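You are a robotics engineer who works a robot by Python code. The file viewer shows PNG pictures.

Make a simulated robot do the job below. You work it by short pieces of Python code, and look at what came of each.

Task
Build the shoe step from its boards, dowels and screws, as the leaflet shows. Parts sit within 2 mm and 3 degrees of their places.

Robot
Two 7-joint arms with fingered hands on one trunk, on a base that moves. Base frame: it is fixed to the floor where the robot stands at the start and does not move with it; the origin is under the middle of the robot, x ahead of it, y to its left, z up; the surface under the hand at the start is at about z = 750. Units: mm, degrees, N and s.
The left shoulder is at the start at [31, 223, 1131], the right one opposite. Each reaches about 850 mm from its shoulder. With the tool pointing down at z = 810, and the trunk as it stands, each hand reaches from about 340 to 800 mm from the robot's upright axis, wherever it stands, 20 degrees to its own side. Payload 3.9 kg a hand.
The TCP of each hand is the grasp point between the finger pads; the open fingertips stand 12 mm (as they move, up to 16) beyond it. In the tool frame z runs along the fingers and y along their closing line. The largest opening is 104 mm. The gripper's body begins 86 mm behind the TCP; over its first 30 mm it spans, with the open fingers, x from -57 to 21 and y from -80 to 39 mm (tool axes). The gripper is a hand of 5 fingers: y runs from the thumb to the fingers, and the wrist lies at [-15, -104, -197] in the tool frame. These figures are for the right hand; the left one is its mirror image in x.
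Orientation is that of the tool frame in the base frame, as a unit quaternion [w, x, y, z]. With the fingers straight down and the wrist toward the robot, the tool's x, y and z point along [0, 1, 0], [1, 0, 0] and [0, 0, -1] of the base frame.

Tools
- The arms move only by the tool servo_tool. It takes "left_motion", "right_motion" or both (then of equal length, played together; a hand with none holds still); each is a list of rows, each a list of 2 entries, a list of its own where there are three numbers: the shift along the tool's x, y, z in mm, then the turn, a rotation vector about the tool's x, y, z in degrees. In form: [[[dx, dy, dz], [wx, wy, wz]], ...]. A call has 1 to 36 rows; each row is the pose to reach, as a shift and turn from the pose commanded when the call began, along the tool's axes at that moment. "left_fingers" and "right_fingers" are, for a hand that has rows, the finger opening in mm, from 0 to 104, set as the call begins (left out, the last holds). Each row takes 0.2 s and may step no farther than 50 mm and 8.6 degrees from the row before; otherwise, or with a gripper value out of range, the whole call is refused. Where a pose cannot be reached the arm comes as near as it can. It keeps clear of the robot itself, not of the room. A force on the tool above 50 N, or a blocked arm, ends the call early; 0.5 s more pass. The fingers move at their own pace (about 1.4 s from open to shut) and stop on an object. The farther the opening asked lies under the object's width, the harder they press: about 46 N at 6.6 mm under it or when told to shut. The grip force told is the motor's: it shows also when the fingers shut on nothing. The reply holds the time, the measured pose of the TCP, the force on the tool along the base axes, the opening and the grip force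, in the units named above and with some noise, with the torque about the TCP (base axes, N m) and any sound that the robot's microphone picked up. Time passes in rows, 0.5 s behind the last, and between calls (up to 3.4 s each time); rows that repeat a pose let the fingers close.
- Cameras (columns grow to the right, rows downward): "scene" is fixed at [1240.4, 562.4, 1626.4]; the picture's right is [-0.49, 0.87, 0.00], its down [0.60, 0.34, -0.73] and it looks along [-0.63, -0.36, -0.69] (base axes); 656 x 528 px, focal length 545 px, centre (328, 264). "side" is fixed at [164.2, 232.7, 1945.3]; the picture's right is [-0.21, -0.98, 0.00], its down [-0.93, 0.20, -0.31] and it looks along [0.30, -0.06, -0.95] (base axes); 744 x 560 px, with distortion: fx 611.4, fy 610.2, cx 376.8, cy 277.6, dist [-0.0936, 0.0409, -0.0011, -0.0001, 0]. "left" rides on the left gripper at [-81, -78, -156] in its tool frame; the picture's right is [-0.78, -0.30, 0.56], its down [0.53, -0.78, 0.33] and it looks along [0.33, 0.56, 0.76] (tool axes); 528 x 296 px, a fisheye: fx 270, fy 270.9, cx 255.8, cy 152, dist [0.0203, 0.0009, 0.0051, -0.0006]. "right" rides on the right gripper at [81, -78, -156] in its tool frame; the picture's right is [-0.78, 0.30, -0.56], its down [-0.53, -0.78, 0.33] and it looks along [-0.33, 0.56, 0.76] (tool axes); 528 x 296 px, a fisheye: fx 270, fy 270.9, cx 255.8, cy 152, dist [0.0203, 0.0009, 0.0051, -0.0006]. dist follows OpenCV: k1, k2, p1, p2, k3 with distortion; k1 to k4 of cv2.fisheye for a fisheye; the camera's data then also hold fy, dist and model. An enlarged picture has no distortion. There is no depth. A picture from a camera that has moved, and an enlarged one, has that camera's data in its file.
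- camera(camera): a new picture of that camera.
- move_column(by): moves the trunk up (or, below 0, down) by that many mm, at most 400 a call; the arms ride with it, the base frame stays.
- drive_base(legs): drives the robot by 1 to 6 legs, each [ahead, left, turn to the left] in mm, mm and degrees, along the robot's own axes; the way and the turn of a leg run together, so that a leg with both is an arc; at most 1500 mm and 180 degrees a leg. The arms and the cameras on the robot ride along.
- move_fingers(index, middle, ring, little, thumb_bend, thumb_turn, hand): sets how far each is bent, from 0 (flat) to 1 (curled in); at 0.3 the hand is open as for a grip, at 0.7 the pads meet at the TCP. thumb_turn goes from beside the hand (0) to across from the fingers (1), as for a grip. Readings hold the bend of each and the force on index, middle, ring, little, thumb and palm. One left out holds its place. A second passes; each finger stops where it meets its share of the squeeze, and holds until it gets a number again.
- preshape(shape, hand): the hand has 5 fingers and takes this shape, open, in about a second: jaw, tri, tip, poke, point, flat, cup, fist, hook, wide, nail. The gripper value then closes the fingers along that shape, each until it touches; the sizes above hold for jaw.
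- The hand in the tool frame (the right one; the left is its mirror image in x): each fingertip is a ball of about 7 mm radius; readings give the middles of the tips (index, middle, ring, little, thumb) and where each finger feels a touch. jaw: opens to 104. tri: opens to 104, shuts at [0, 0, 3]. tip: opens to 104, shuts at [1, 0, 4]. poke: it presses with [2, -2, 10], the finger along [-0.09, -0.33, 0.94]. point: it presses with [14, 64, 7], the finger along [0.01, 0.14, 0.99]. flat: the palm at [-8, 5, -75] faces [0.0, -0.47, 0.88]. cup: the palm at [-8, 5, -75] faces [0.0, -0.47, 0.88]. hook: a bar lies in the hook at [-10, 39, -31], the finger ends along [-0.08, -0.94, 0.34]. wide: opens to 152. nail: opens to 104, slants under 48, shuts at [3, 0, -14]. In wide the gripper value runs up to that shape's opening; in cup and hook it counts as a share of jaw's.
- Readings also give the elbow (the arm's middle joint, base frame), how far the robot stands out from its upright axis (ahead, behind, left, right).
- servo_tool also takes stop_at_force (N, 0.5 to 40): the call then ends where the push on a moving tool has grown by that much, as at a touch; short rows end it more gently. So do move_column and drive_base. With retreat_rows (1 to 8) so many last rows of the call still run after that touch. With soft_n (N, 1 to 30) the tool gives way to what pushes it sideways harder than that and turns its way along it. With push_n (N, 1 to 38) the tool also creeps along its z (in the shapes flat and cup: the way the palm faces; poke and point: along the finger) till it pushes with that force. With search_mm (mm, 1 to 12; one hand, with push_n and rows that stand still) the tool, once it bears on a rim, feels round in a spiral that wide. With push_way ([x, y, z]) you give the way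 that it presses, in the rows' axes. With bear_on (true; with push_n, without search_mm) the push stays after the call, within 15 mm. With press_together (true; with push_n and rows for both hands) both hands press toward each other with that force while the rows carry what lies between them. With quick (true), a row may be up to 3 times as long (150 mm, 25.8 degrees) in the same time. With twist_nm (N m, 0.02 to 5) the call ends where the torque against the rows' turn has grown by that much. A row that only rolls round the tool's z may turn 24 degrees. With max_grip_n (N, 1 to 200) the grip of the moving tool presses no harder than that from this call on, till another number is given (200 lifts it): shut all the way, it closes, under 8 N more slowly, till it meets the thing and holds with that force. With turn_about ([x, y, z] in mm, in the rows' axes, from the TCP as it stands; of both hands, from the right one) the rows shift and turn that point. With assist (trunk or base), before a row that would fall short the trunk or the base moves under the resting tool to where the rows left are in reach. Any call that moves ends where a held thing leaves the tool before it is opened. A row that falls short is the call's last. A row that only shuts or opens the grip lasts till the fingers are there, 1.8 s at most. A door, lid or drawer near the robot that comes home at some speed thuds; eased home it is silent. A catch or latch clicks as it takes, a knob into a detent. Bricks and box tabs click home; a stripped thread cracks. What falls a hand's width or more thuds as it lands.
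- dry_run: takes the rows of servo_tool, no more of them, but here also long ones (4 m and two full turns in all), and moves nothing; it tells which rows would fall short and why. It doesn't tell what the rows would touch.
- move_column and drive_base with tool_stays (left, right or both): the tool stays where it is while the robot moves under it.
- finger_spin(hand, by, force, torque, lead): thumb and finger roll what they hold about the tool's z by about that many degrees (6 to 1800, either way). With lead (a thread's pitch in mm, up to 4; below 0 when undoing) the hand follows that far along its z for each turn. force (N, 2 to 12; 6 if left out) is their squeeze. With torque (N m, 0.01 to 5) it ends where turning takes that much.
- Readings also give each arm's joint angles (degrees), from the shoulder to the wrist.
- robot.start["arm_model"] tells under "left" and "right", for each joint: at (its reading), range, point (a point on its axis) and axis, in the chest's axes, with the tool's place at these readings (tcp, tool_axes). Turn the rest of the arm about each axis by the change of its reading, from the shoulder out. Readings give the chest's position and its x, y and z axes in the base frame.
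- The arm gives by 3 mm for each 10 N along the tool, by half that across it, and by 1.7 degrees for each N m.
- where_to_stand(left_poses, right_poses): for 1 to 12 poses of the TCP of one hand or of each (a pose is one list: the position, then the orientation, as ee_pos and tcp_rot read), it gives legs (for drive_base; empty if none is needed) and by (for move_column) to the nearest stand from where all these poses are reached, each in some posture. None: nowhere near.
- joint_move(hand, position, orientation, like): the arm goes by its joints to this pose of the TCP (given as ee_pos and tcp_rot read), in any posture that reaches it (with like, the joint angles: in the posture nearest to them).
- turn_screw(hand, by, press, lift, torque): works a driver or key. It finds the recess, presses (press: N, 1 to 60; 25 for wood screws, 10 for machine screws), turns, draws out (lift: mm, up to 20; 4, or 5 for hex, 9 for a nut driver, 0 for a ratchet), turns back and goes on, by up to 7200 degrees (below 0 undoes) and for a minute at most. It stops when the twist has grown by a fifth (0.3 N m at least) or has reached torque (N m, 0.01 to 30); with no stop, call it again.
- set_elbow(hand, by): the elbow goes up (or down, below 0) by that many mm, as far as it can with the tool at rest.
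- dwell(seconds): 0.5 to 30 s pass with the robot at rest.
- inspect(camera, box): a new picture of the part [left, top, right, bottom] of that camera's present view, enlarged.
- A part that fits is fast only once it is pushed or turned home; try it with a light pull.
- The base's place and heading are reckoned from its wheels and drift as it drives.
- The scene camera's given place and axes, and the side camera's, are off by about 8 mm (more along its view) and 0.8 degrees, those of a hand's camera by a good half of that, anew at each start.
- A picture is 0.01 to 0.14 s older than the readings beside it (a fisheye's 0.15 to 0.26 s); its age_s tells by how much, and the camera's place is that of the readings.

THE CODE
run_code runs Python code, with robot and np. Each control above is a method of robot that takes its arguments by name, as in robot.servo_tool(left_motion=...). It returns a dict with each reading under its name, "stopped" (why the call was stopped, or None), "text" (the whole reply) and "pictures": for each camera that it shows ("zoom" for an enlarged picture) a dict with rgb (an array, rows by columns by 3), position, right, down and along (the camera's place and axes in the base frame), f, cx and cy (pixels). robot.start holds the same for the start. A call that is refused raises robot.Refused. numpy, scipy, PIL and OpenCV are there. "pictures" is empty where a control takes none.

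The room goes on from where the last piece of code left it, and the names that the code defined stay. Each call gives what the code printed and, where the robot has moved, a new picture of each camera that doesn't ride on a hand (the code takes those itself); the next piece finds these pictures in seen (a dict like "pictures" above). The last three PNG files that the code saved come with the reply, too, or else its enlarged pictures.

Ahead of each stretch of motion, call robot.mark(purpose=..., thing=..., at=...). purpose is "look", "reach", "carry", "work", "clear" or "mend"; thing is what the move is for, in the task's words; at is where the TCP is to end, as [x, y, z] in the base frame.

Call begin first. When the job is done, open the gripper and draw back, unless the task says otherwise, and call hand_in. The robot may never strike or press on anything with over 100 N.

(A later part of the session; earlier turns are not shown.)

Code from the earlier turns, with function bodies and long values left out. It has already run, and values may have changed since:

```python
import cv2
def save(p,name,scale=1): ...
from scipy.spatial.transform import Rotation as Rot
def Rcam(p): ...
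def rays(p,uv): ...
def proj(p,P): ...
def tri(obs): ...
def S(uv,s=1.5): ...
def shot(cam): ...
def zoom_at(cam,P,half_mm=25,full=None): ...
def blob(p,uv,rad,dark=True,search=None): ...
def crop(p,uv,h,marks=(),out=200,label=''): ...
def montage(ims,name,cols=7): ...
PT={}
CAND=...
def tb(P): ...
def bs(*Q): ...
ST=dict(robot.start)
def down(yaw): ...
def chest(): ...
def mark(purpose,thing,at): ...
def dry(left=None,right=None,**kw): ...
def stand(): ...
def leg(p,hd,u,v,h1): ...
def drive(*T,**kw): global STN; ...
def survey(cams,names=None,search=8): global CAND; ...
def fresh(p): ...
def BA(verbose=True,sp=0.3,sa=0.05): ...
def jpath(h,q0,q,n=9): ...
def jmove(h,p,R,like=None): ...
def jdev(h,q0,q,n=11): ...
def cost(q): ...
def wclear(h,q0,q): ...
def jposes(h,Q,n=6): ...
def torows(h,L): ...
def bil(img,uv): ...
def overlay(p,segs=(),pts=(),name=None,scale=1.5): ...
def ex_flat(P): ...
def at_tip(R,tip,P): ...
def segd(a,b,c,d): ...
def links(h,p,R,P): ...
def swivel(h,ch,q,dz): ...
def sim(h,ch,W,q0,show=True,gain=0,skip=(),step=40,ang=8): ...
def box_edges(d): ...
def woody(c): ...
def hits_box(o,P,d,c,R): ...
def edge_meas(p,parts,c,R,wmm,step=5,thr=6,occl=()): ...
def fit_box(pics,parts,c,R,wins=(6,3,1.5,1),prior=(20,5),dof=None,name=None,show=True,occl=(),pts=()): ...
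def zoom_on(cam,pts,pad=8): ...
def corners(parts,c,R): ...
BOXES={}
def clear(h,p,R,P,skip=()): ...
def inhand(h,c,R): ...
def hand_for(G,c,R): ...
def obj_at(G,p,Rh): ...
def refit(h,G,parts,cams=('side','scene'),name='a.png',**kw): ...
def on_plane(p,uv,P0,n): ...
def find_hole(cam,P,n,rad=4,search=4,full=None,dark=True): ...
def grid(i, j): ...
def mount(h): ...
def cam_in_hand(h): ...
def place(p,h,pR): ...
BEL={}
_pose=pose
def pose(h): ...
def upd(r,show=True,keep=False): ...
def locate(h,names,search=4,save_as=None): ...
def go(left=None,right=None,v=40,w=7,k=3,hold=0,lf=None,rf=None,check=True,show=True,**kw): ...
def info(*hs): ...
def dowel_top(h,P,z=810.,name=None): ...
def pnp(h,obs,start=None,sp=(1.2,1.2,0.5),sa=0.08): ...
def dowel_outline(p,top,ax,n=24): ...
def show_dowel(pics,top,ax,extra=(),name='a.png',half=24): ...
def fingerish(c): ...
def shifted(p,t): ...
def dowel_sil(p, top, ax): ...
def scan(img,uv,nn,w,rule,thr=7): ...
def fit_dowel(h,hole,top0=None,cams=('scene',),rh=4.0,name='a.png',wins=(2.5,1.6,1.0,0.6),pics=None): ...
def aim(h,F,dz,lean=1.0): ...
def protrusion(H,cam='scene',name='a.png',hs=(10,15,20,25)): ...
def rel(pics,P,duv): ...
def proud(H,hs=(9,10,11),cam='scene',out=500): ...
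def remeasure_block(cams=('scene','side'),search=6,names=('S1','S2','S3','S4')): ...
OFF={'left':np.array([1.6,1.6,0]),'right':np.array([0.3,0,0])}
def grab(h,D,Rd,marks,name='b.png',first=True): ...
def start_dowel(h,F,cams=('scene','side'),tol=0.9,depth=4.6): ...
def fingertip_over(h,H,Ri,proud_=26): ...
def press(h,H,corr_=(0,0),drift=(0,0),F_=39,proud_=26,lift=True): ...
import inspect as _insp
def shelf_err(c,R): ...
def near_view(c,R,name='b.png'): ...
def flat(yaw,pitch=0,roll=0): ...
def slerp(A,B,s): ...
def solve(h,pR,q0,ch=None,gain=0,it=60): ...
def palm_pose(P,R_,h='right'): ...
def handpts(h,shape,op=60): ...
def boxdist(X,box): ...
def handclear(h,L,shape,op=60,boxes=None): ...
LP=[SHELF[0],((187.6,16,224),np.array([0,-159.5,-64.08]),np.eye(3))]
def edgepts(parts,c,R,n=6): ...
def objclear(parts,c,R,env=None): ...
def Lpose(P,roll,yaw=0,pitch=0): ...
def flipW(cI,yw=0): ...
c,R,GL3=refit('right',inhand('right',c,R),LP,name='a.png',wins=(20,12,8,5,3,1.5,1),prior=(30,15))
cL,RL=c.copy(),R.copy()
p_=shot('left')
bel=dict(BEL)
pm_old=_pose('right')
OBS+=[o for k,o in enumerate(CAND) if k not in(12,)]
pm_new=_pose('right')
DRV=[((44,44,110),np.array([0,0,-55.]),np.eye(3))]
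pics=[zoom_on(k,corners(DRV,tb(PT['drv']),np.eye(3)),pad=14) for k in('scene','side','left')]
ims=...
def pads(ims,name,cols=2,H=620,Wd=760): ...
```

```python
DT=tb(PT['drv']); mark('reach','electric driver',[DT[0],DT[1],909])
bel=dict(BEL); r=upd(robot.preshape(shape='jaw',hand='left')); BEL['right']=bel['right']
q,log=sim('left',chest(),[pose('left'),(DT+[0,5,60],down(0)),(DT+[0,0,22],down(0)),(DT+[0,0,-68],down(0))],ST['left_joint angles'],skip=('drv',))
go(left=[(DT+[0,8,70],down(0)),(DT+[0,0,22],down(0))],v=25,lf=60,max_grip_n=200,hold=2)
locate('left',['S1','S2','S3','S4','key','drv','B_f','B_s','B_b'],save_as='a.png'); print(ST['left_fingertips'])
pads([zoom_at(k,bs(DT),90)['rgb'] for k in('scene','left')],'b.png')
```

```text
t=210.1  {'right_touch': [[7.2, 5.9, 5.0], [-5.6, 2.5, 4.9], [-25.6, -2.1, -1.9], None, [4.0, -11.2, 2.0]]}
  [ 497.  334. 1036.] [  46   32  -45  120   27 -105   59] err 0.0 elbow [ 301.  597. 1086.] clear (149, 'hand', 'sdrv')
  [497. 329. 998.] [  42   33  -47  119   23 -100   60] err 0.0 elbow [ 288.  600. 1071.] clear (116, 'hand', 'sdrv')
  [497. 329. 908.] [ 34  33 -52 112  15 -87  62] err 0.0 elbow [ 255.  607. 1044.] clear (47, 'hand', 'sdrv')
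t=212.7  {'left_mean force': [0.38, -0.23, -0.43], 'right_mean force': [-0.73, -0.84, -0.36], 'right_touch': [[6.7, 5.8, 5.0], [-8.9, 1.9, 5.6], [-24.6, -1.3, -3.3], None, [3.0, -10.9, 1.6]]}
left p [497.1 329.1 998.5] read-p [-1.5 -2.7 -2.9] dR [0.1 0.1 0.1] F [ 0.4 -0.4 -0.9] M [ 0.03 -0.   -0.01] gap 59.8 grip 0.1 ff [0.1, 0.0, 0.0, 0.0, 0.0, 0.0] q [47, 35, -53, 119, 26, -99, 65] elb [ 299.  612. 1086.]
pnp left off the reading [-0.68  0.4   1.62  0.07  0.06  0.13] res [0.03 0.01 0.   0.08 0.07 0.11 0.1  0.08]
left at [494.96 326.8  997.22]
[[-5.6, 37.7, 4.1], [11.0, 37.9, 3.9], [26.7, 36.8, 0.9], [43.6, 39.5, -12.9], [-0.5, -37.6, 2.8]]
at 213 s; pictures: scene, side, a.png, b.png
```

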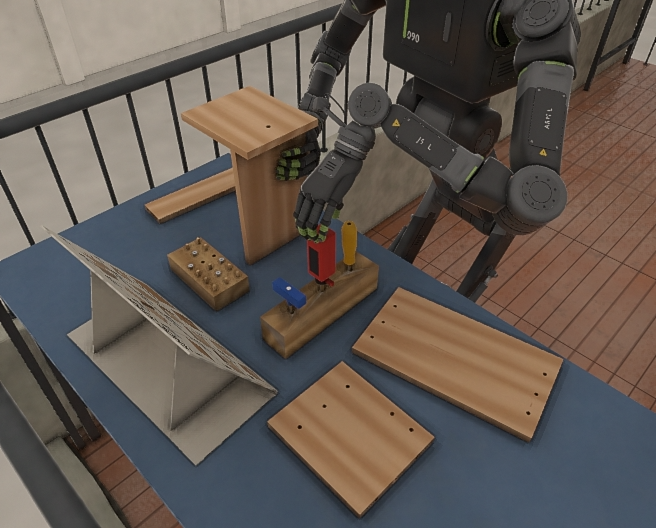

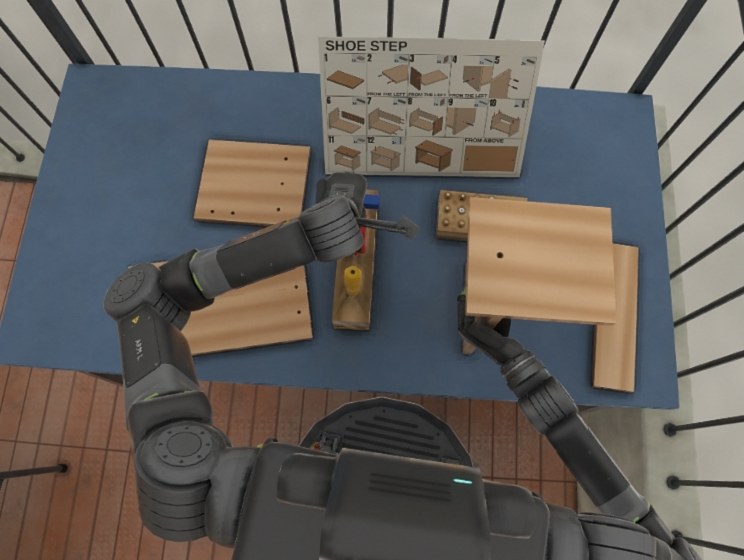

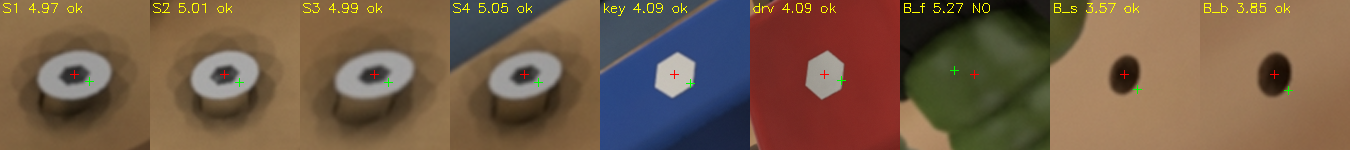

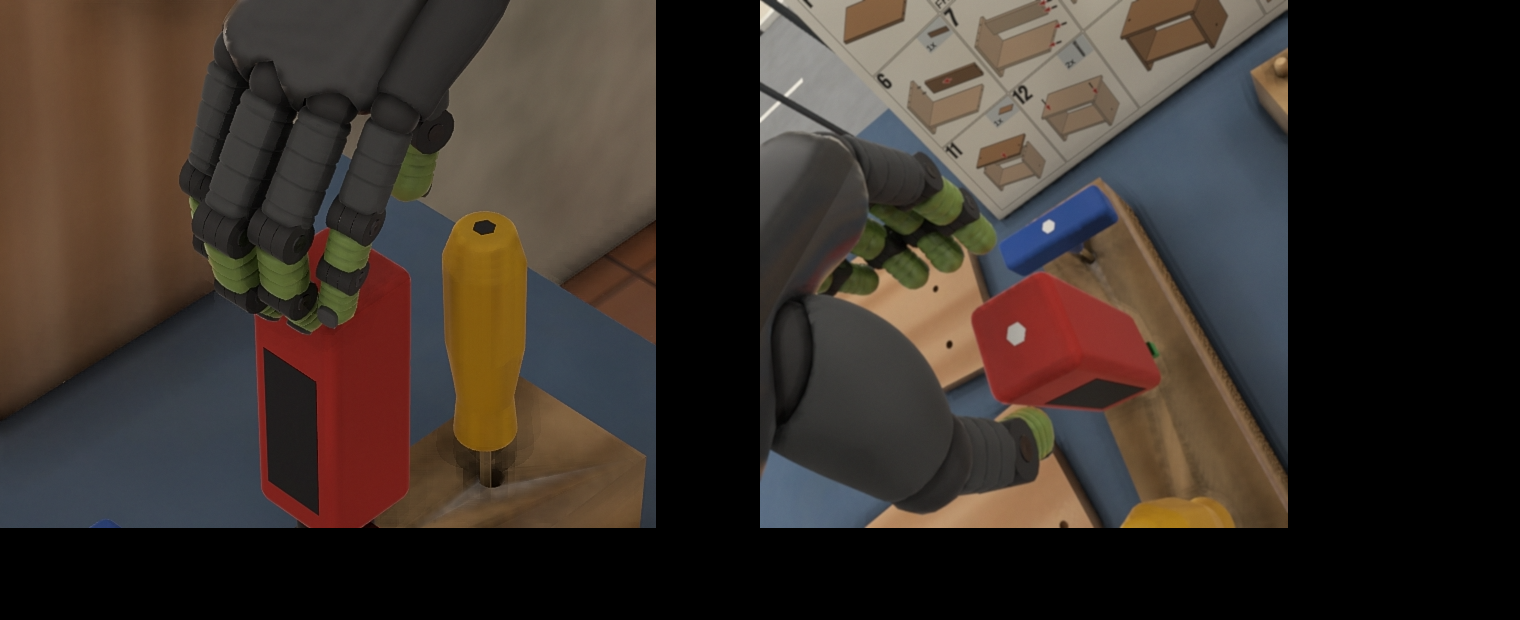

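```python
Rd=down(0); pd=DT-Rd@OFF['left']
go(left=[(pd+[0,0,5],Rd),(pd+[0,0,-36],Rd)],v=16,k=2)
go(left=[(pd+[0,0,-76],Rd)],v=4,k=1,stop_at_force=2.5)
print('depth',DT[2]-pose('left')[0][2],ST.get('left_touch'))
pads([zoom_at(k,bs(DT+[0,0,-40]),90)['rgb'] for k in('scene','left')],'b.png')
```

```text
t=214.3  {'right_touch': [[7.1, 5.5, 4.7], [-9.6, 1.9, 4.8], [-25.1, -2.1, -3.4], None, [2.5, -11.2, 2.1]]}
left p [495.5 327.5 940.5] read-p [ 3.1  1.4 -0.4] dR [-0.1  0.1 -0.2] F [1.1 0.2 0.6] M [ 0.01 -0.03  0.  ] gap 59.8 grip 0.0 ff [0.1, 0.0, 0.1, 0.0, 0.1, 0.0] q [41, 36, -56, 115, 21, -90, 65] elb [ 279.  617. 1069.]
t=217.2 STOPPED: stopped in row 10 (left hand): the force on the tool changed by as much as was asked; the commanded pose now lies on the row's line, as far along as the tool got {'right_touch': [[7.7, 5.0, 4.8], [-9.0, 2.1, 4.9], [-23.8, -2.6, -2.4], None, [3.0, -11.3, 1.7]], 'stopped in row 10 (left hand)': "the force on the tool changed by as much as was asked; the commanded pose now lies on the row's line, as far along as the tool got"}
left p [493.5 327.8 904.4] read-p [ 3.1  1.4 -0.4] dR [-0.1  0.1 -0.2] F [-0.9  0.8  1.5] M [-0.02 -0.03 -0.02] gap 60.0 grip 0.1 ff [0.1, 0.0, 0.0, 0.0, 1.0, 0.4] q [38, 36, -58, 112, 17, -85, 66] elb [ 267.  619. 1060.]
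depth 72.10000000000014 [None, None, None, None, [-9.3, -21.2, -70.0]]
at 217 s; pictures: scene, side, b.png
```

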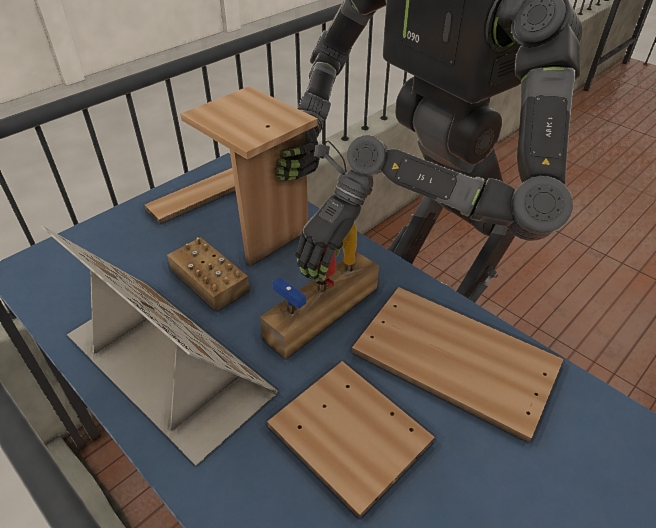

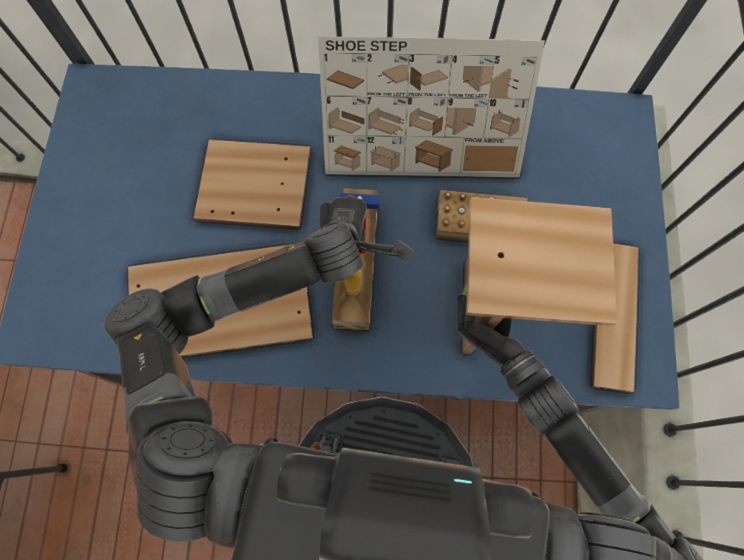

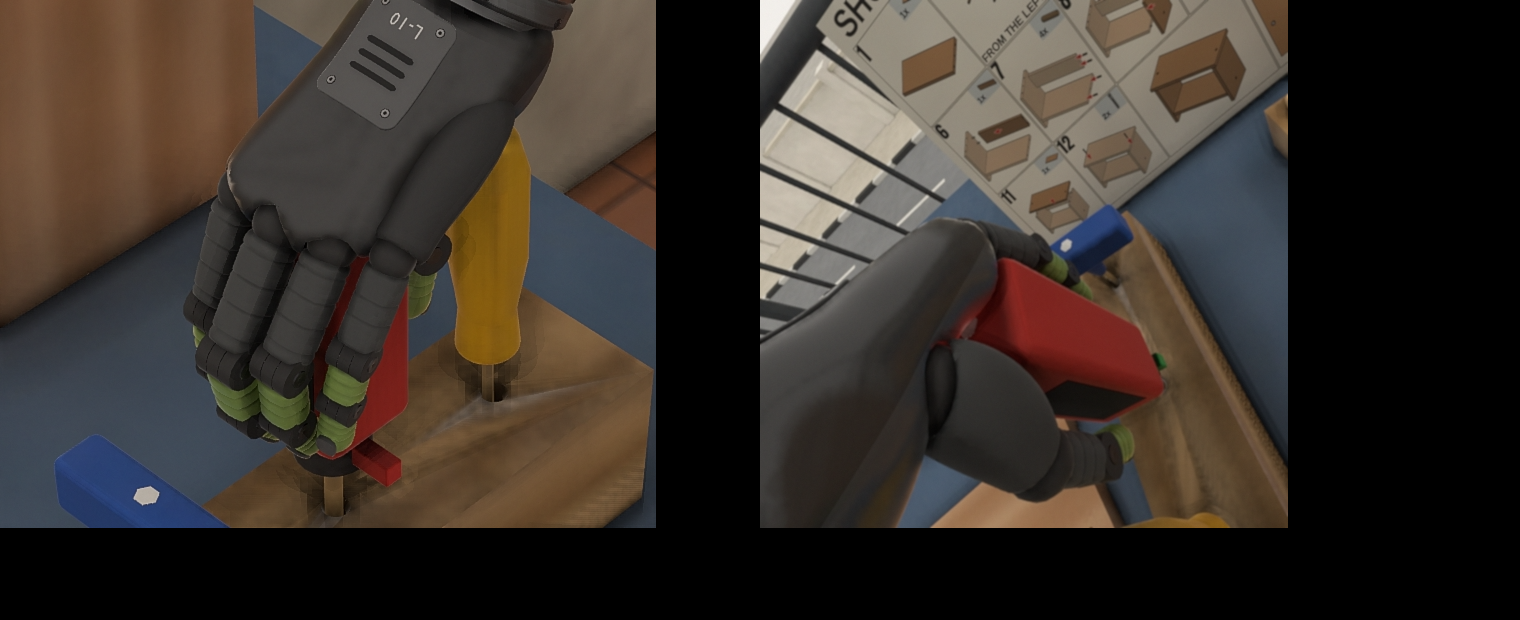

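```python
p,Rh=pose('left')
go(left=[(p+[0.5,0,1.5],Rh)],k=1,hold=0,lf=0,show=False)
go(left=[(p+[0.5,0,1.51],Rh)],k=1,hold=3)
print(ST['left_fingertips'],ST.get('left_touch'))
pads([zoom_at(k,bs(DT+[0,0,-70]),90)['rgb'] for k in('scene','left')],'b.png')
```

```text
t=219.7  {'left_mean force': [0.44, 0.1, 0.43], 'right_mean force': [-0.5, -0.57, -4.81], 'right_touch': [[7.2, 5.8, 4.8], [-8.0, 1.7, 5.5], [-25.4, -1.5, -3.2], None, [3.3, -10.8, 1.7]]}
left p [494.  327.8 905.9] read-p [ 3.6  0.8 -2.3] dR [-0.2 -0.  -0.1] F [0.7 1.  2. ] M [ 0.04 -0.08  0.01] gap 25.2 grip 46.2 ff [25.8, 17.0, 0.1, 0.0, 41.8, 0.1] q [38, 36, -58, 112, 17, -85, 66] elb [ 267.  619. 1060.]
[[-7.0, 24.0, 4.8], [10.1, 23.9, 3.7], [27.2, 14.4, 0.8], [43.5, 15.5, -12.7], [0.3, -25.2, 1.5]] [[-6.7, 19.6, 3.8], [10.0, 19.9, 4.4], None, None, [-0.1, -22.0, 2.8]]
at 220 s; pictures: scene, side, b.png
```

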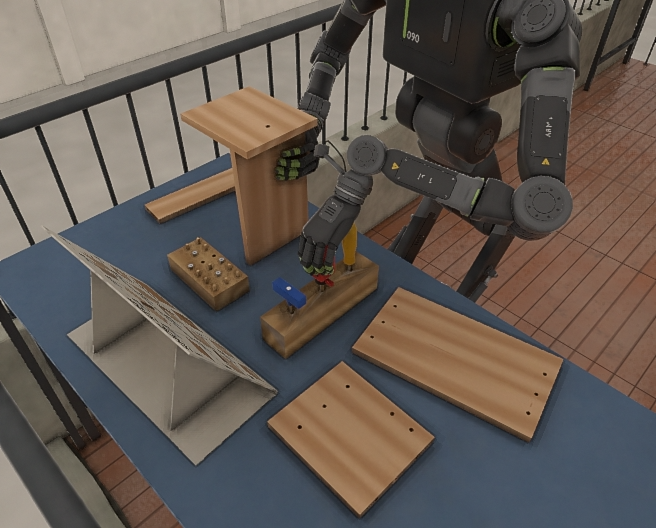

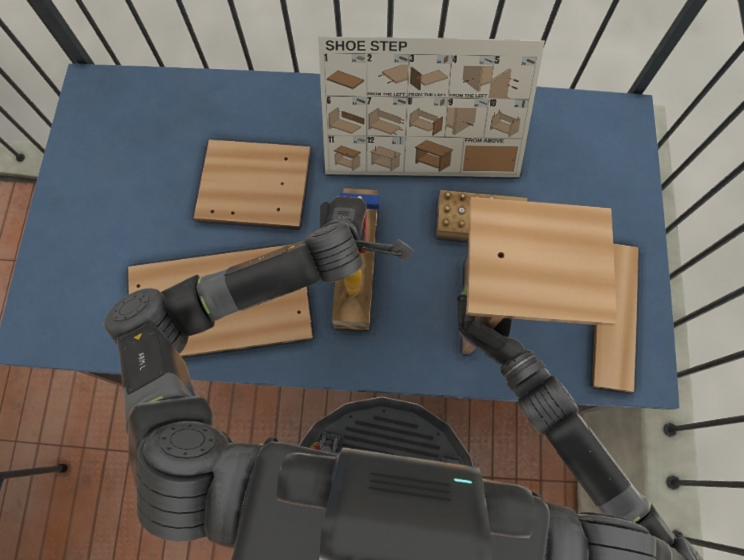

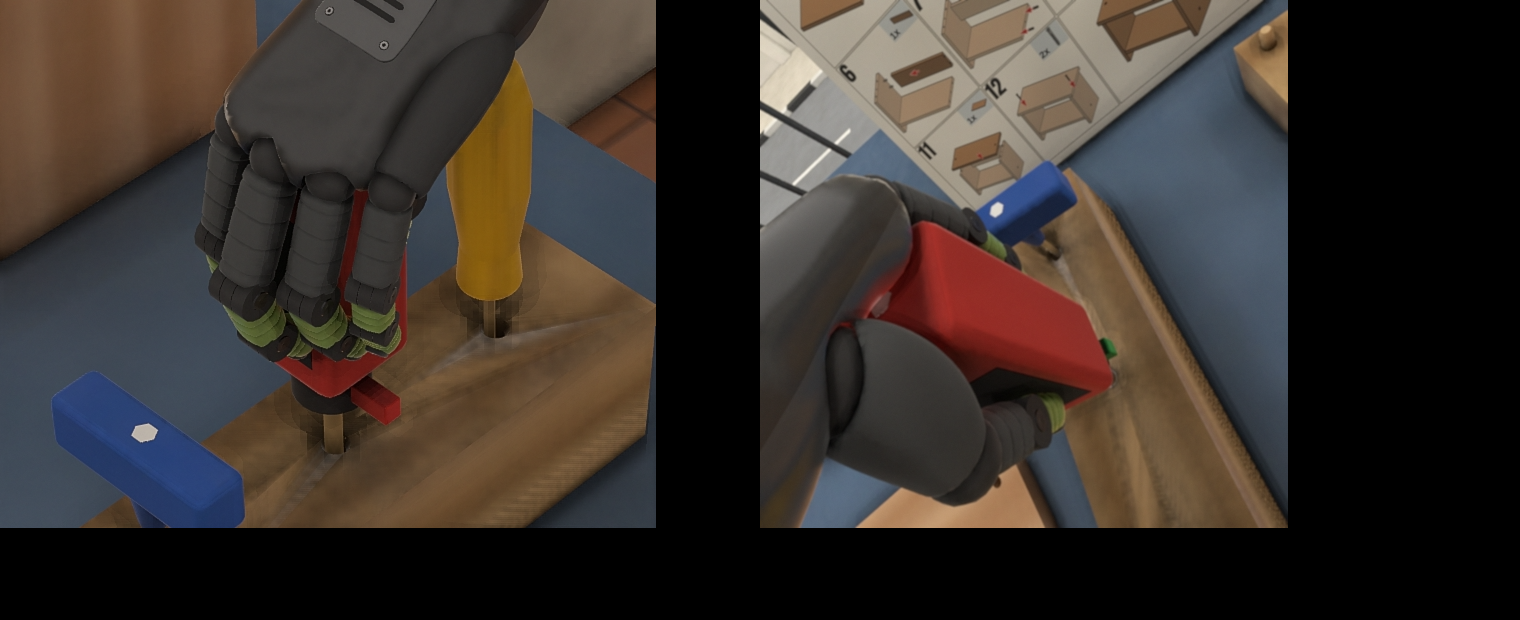

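```python
RACKP=pose('left'); info('right')
mark('carry','electric driver, to a screw',np.r_[tb(PT['S2'])[:2],930])
p,Rh=pose('left')
go(left=[(p+[0,0,85],Rh)],v=14,k=3,hold=2); info('right')
p,Rh=pose('left')
ims=[]
for k in('scene','side','left'):
    q=zoom_at(k,bs(p+[0,0,-105]),55); ims.append(overlay(q,[],[p+[3,1,-z] for z in(80,100,120,140)],scale=1))
pads(ims,'a.png')
```

```text
right p [402.9  99.2 957.4] read-p [-1.1 -0.9  1. ] dR [-1.8 -0.2  0.2] F [-0.3  0.2 -4.9] M [0.16 0.05 0.02] gap 1.3 grip 46.2 ff [29.9, 10.1, 5.5, 0.0, 46.8, 0.8] q [-7, 40, -36, 122, 5, -8, -79] elb [ -44. -175. 1010.]
t=222.1  {'left_mean force': [-0.19, 0.11, -3.34], 'right_mean force': [-1.18, -0.48, -4.87], 'right_touch': [[7.1, 6.7, 5.6], [-7.7, 1.4, 5.2], [-24.9, -2.0, -3.2], None, [2.9, -10.9, 2.8]]}
left p [494.  327.8 990.9] read-p [ 3.2  1.3 -1.5] dR [-0.   0.2 -0.2] F [-0.7  1.  -3.3] M [0.01 0.   0.01] gap 25.0 grip 46.4 ff [25.3, 16.0, 0.0, 0.1, 41.2, 0.0] q [45, 36, -52, 118, 26, -97, 64] elb [ 290.  614. 1086.]
right p [402.9  99.2 957.4] read-p [-1.  -0.8  1. ] dR [-1.8 -0.2  0.2] F [ 0.1 -0.3 -4.6] M [0.14 0.05 0.01] gap 1.2 grip 45.8 ff [29.9, 10.2, 5.5, 0.0, 46.9, 0.7] q [-7, 40, -36, 122, 5, -8, -79] elb [ -44. -175. 1010.]
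at 222 s; pictures: scene, side, a.png
```

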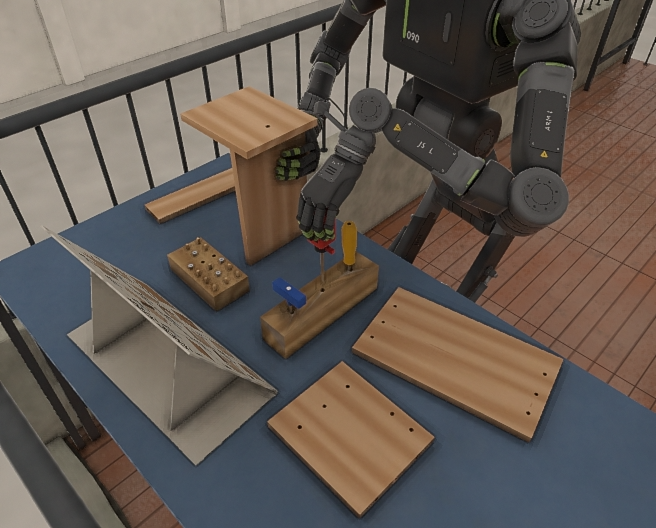

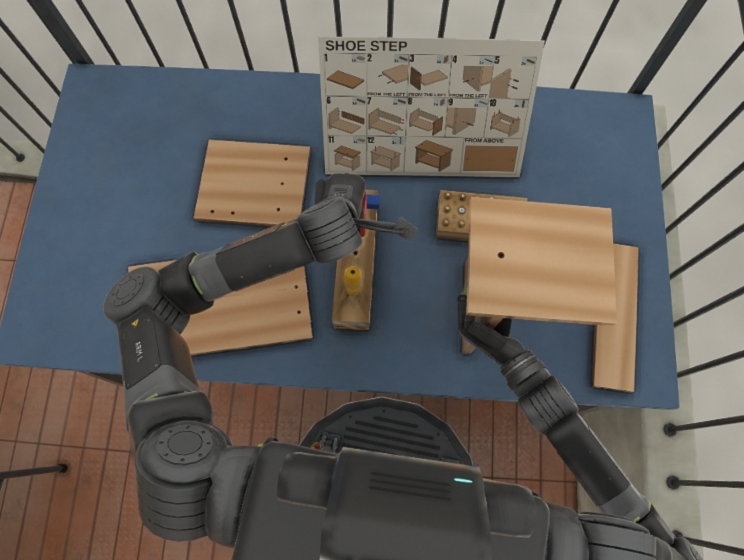

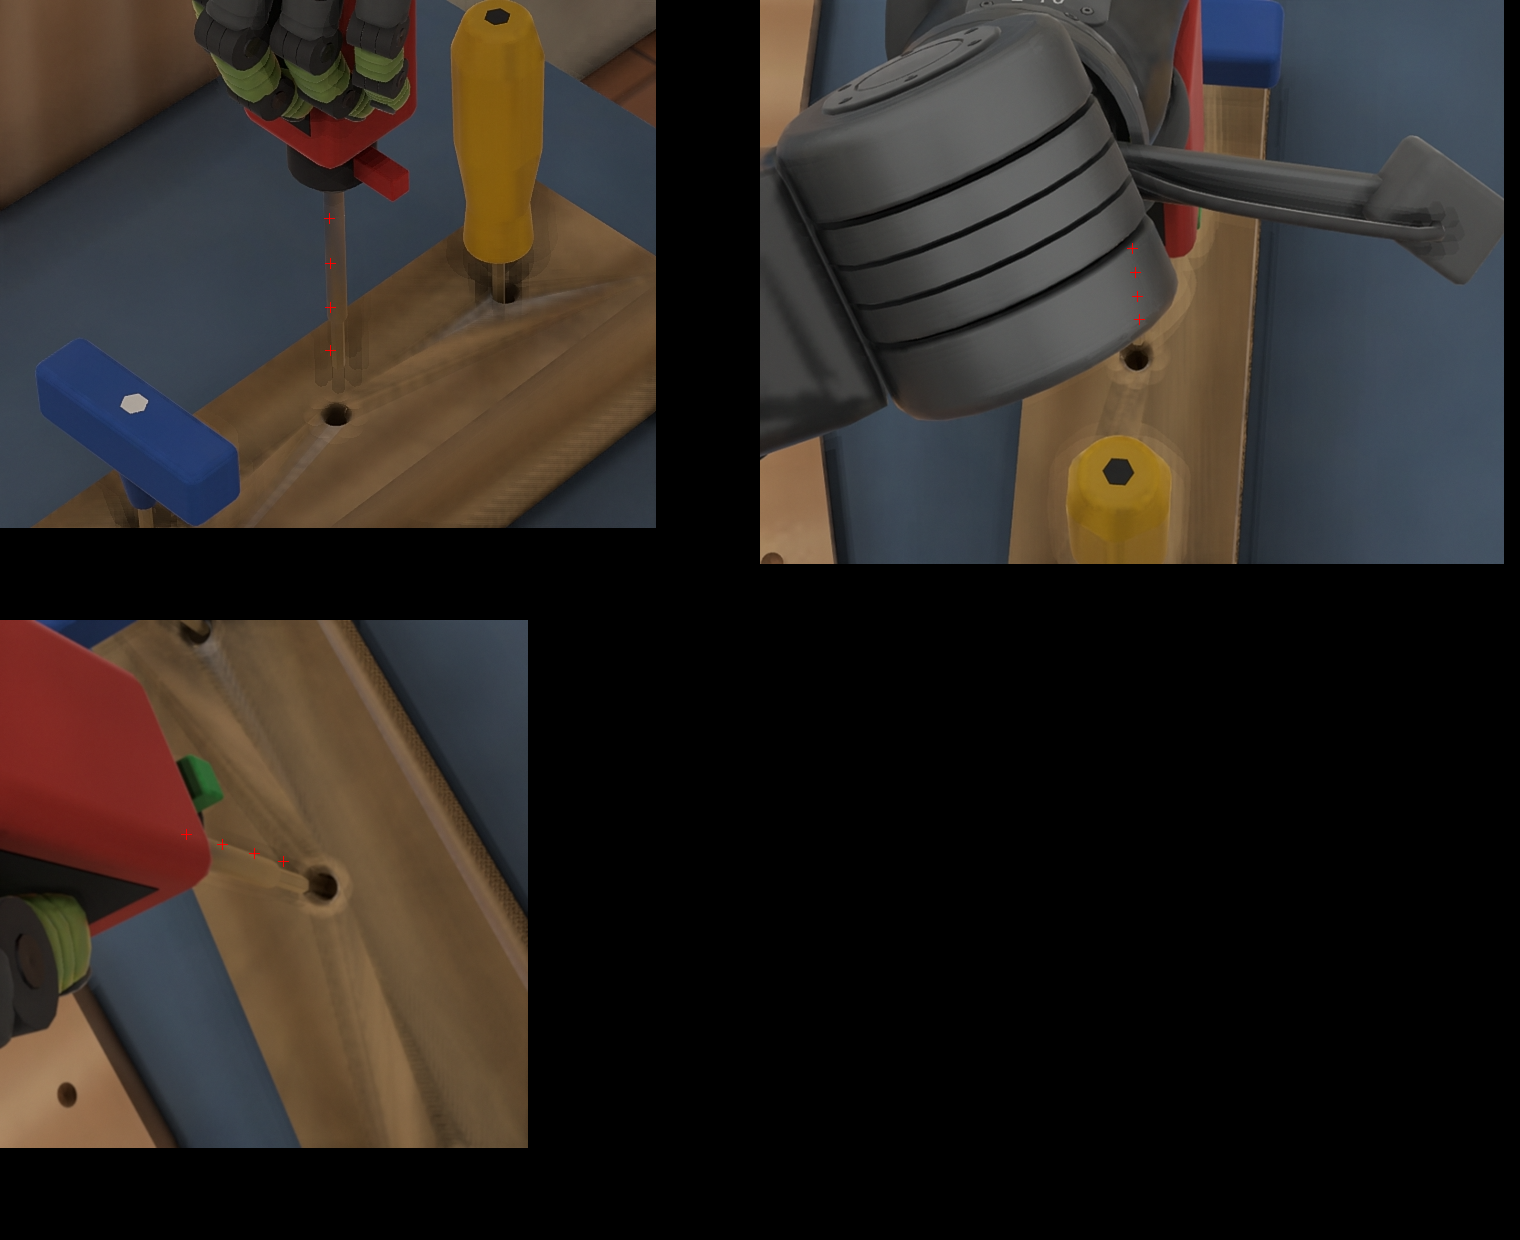

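```python
obs=[]
for k in('scene','side'):
    q=zoom_at(k,bs([497,330,820]),20); kk=q['f']/((bs([497,330,820])-q['position'])@Rcam(q))[2]; b=blob(q,proj(q,bs([497,330,820]))[0],3.8*kk,True,6*kk); obs.append((q,b[0])); print(k,b[1]/kk,b[2])
X,res=tri(obs); RACKH=tb(X); print('rack hole',RACKH,res)
p,Rh=pose('left')
W=[(p+[8,-15,22],down(-3)),(np.array([572,232,1015.]),down(-28))]
q,log=sim('left',chest(),[(p,Rh)]+W+[(np.array([607,123.5,972.]),down(-40))],ST['left_joint angles'],skip=('drv',))
go(left=W,v=22,w=5,hold=2)
locate('left',['S1','S2','S3','S4','key'])
p,Rh=pose('left'); tipP=p+Rh@[0,-2,158]
TP=[zoom_at('scene',bs(tipP+[0,0,20]),40),place(zoom_at('left',bs(tipP+[0,0,10]),30),'left',pose('left')),zoom_at('side',bs(tipP+[0,0,20]),40)]
pads([overlay(q,[],[tipP],scale=1.15) for q in TP],'a.png',H=660,Wd=860)
```

```text
scene 4.269082245880182 76.46364
side 4.606679277015407 101.02861
rack hole [496.28 330.9  820.27] [0.08, 0.08]
  [ 502.  313. 1013.] [ 49  33 -52 117  28 -99  61] err 0.0 elbow [ 308.  598. 1093.] clear (130, 'hand', 'sdrv')
  [ 572.  232. 1015.] [ 58  24 -55  94  39 -80  34] err 0.0 elbow [ 344.  544. 1116.] clear (143, 'hand', 'sdrv')
  [607. 124. 972.] [ 62   7 -59  67  42 -65  18] err 0.0 elbow [ 359.  444. 1125.] clear (140, 'elbow', 'sdrv')
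t=224.6  {'left_mean force': [0.13, -0.37, -3.43], 'right_mean force': [-1.24, -0.42, -4.55], 'right_touch': [[7.4, 6.2, 4.4], [-7.8, 2.1, 4.6], [-25.0, -2.4, -2.4], None, [3.1, -10.5, 1.2]]}
left p [ 572.  232. 1015.] read-p [ 3.5  0.1 -2.7] dR [-0.1  0.2 -0.4] F [-0.2  0.2 -2.8] M [ 0.   -0.01  0.05] gap 24.9 grip 46.3 ff [25.6, 15.9, 0.0, 0.0, 41.4, 0.1] q [58, 24, -54, 93, 40, -79, 33] elb [ 346.  546. 1114.]
pnp left off the reading [-0.23  1.42 -0.07 -0.01 -0.03  0.24] res [0.06 0.01 0.08 0.02 0.05]
left at [ 575.27  233.51 1012.23]
at 225 s; pictures: scene, side, a.png
```

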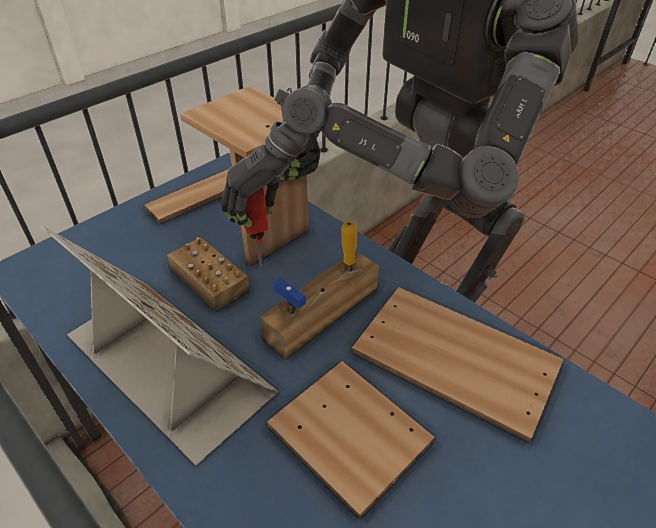

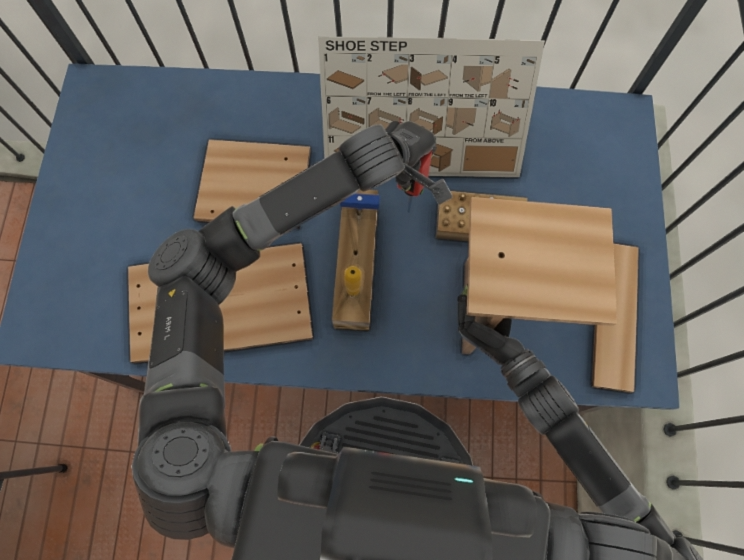

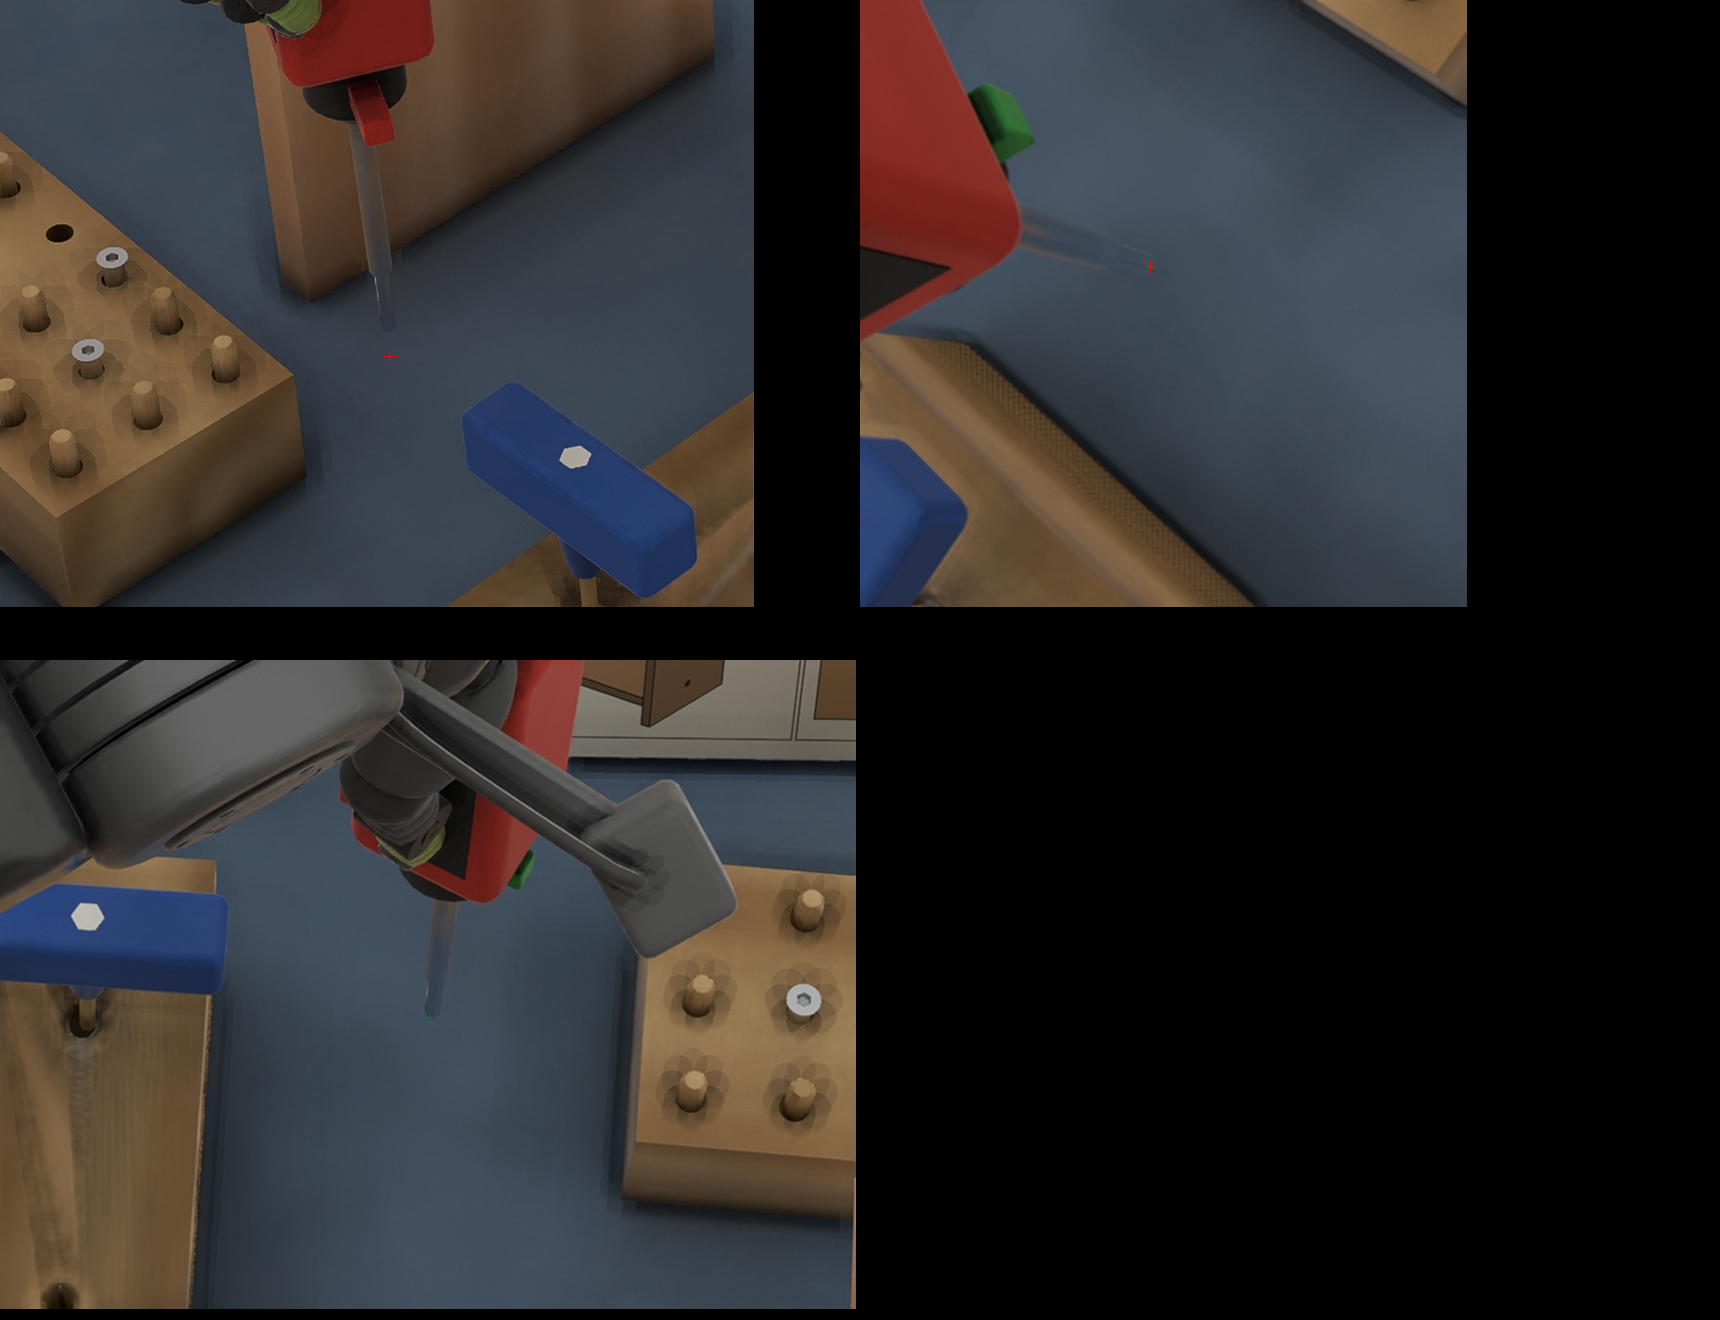

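```python
def enh(im,lo=1,hi=99):
    im=im.astype(np.float32); a_=np.percentile(im.reshape(-1,3),lo,axis=0); b_=np.percentile(im.reshape(-1,3),hi,axis=0); return np.clip((im-a_)/(b_-a_+1e-6)*255,0,255).astype(np.uint8)
def gridcrop(q,P,half_mm=10,out=500,marks=(),stretch=True):
    # crop about table point P, with ticks every 50 px; returns the image and a map from crop px to picture px
    k=q['f']/((bs(P)-q['position'])@Rcam(q))[2]; uv=proj(q,bs(P))[0]; s=out/(2*half_mm*k); im=crop(q,uv,half_mm*k,[],out,'')
    if stretch: im=enh(im)
    for m,col in marks:
        u=(proj(q,bs(m))[0]-uv)*s+out/2-0.5; cv2.drawMarker(im,(int(round(u[0])),int(round(u[1]))),col,cv2.MARKER_CROSS,13,1)
    cv2.putText(im,q['cam'],(2,12),cv2.FONT_HERSHEY_SIMPLEX,0.45,(255,255,0),1)
    return im,(lambda u,uv=uv,s=s,out=out:(np.array(u,float)-out/2+0.5)/s+uv)
X,res=tri([(TP[0],S([388,328],1.15)),(TP[2],S([432,1012-660],1.15))]); tip0=tb(X); print(tip0,res,Rh.T@(tip0-p))
X,res=tri([(TP[0],S([363,124],1.15)),(TP[2],S([445,903-660],1.15))]); print(tb(X),res,Rh.T@(tb(X)-p))
GC=[gridcrop(q,tip0+[0,0,5],14,560,[(tip0,(255,0,0))]) for q in TP]
montage([g[0] for g in GC],'a.png',3)
```

```text
[571.02 232.35 863.08] [0.11, 0.11] [ -2.5   -3.05 149.17]
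[569.23 231.44 939.29] [1.95, 1.95] [-4.43 -4.27 72.96]
at 225 s; pictures: a.png
```

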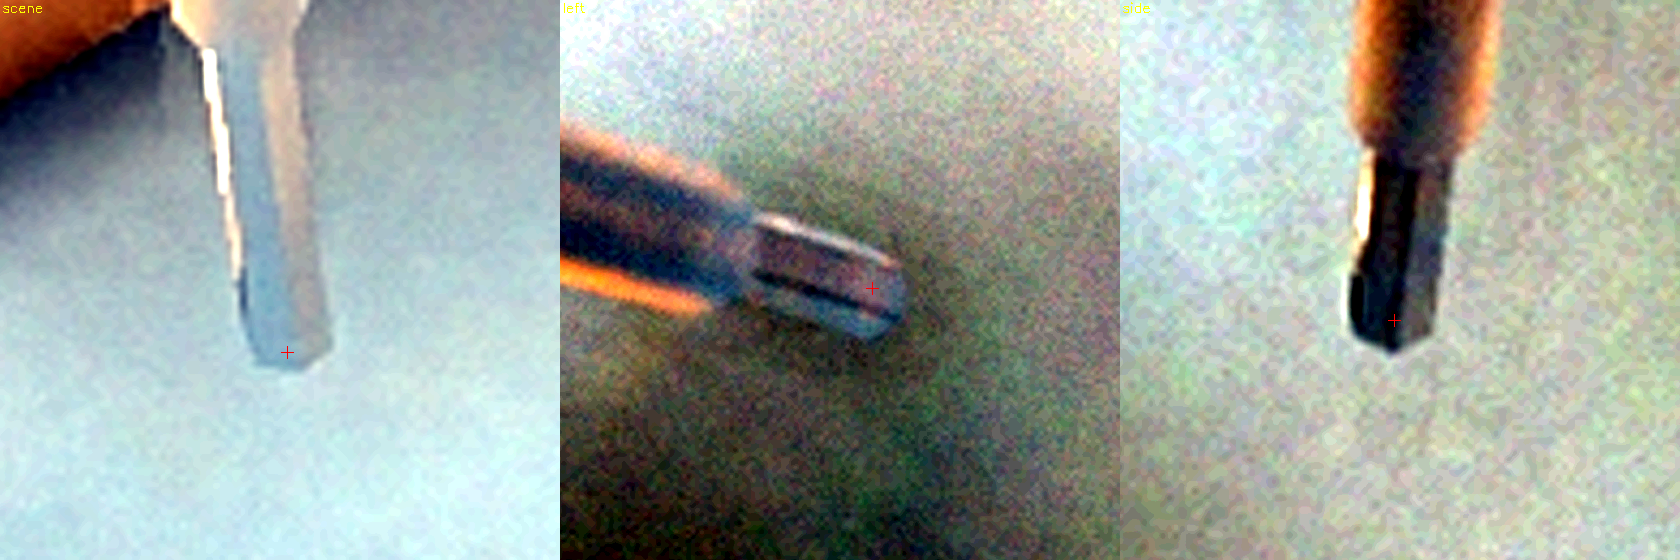

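```python
X,res=tri([(TP[0],GC[0][1]([287,345])),(TP[1],GC[1][1]([302,288])),(TP[2],GC[2][1]([272,313]))]); tip0=tb(X); print(tip0,res)
TIP=Rh.T@(tip0-p); print('tip in hand',TIP)
def axis_from(obs,tipP):
    N=[]
    for q,uv in obs:
        n_=np.cross(tb(rays(q,uv)[0]),tipP-tb(q['position'])); N.append(n_/np.linalg.norm(n_))
    a_=np.linalg.svd(np.array(N))[2][-1]; return a_*np.sign(-a_[2])
G1=[gridcrop(q,tip0+[0,0,62],14,560) for q in TP]
for g,q in zip(G1,TP):
    pass
ax=axis_from([(TP[0],S([363,124],1.15)),(TP[2],S([445,903-660],1.15))],tip0); print(ax,Rh.T@ax)
G1=[gridcrop(q,tip0-ax*55,16,560,[(tip0-ax*d,(255,0,0)) for d in(40,48,56,64,72)]) for q in TP]
montage([g[0] for g in G1],'a.png',3)
```

```text
[571.15 232.54 863.76] [0.02, 0.07, 0.07]
tip in hand [ -2.27  -3.02 148.49]
[-0.01 -0.   -1.  ] [-0.   -0.01  1.  ]
at 225 s; pictures: a.png
```

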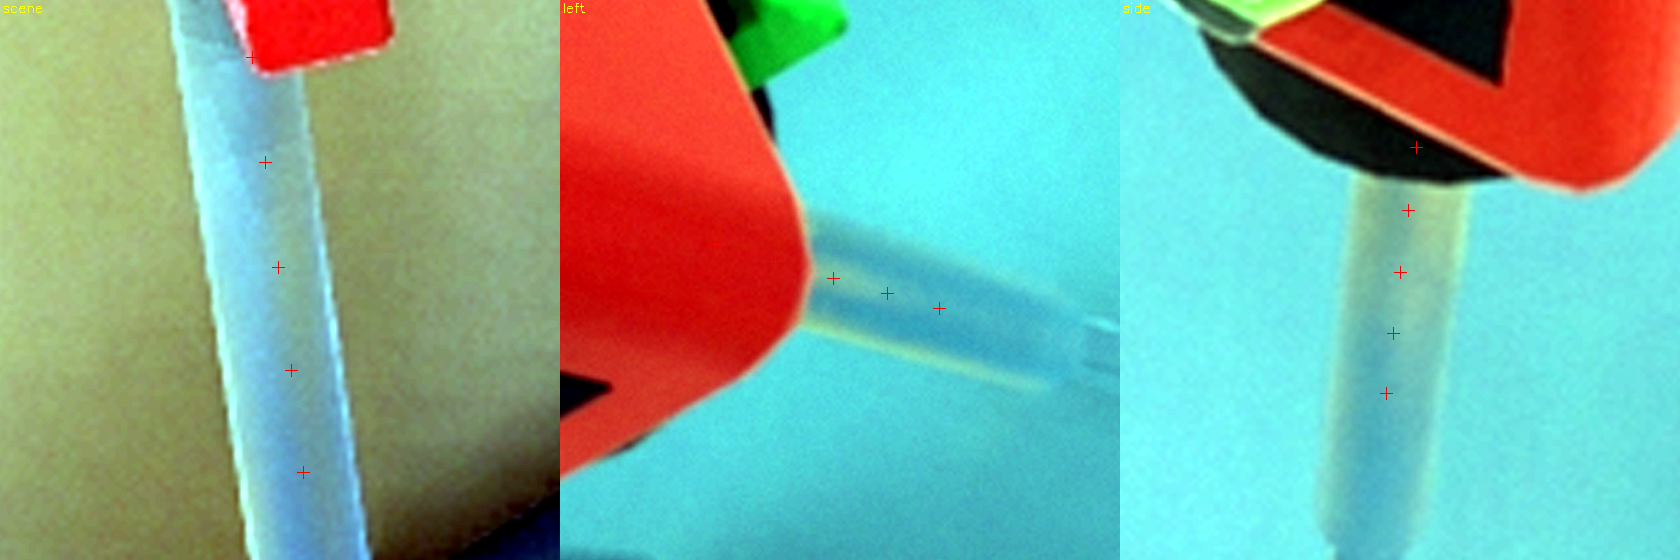

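```python
AX=Rh.T@(ax+np.array([-0.008,0.008,0])); AX/=np.linalg.norm(AX); print(AX)
def drvR(yaw):
    R_=down(yaw); return Rot.from_rotvec(np.cross(R_@AX,[0,0,-1.])).as_matrix()@R_
def tip_at(P,yaw): R_=drvR(yaw); return np.array(P,float)-R_@TIP,R_
BOXES['shelf']=((187.6,303,16),cL,RL); BOXES['A']=((187.6,16,224),cL+RL@LP[1][1],RL)
SC=tb(PT['S2']); YW=-65
W=[tip_at(SC+[-5,25,45],YW+8),tip_at(SC+[0,0,18],YW),tip_at(SC+[0,0,7],YW)]
q,log=sim('left',chest(),[pose('left')]+W+[tip_at(SC+[0,0,-5],YW)],ST['left_joint angles'],skip=('drv',))
mark('reach','screw for the left side',W[-1][0])
go(left=W,v=18,w=5,hold=2)
locate('left',['S1','S2','S3','S4'],save_as='b.png')
def tip_view(P,cams=('scene','left','side'),half=14,name='a.png',extra=()):
    global TP,GC
    p,Rh=pose('left'); t=p+Rh@TIP; TP=[]
    for k in cams:
        q=zoom_at(k,bs((t+P)/2),25); TP.append(place(q,'left',pose('left')) if k=='left' else q)
    GC=[gridcrop(q,(t+P)/2,half,560,[(t,(255,0,0)),(P,(0,255,0))]+list(extra)) for q in TP]; montage([g[0] for g in GC],name,3); print('tip to target',(P-t).round(2))
tip_view(SC)
```

```text
[-0.   -0.02  1.  ]
  [604. 150. 999.] [ 64  12 -57  69  58 -65  -4] err 0.0 elbow [ 365.  476. 1136.] clear (64, 'hand', 'A')
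  [609. 125. 972.] [ 64   7 -57  58  64 -62 -19] err 0.0 elbow [ 364.  444. 1136.] clear (38, 'cam', 'A')
  [609. 125. 961.] [ 63   6 -57  57  64 -60 -20] err 0.0 elbow [ 362.  443. 1132.] clear (28, 'cam', 'A')
  [609. 125. 949.] [ 62   6 -58  56  64 -59 -21] err 0.0 elbow [ 360.  441. 1128.] clear (17, 'cam', 'A')
t=227.8  {'left_mean force': [0.07, 0.07, -2.95], 'right_mean force': [-1.6, -0.46, -4.28], 'right_touch': [[7.0, 5.8, 5.0], [-8.5, 1.3, 5.5], [-24.9, -1.1, -3.5], None, [3.2, -11.6, 2.1]]}
left p [609.1 124.6 961. ] read-p [ 0.1 -0.3 -0.2] dR [ 0.1 -0.2 -0.1] F [ 0.4  0.1 -3. ] M [-0.01  0.01  0.  ] gap 24.9 grip 46.2 ff [25.2, 17.8, 0.1, 0.0, 43.0, 0.0] q [63, 6, -56, 57, 63, -61, -20] elb [ 364.  444. 1129.]
pnp left off the reading [-1.38  0.75  0.63 -0.02 -0.01  0.04] res [0.22 0.07 0.16]
left at [607.81 125.05 961.43]
tip to target [ 0.85 -0.54 -7.38]
at 228 s; pictures: scene, side, b.png, a.png
```

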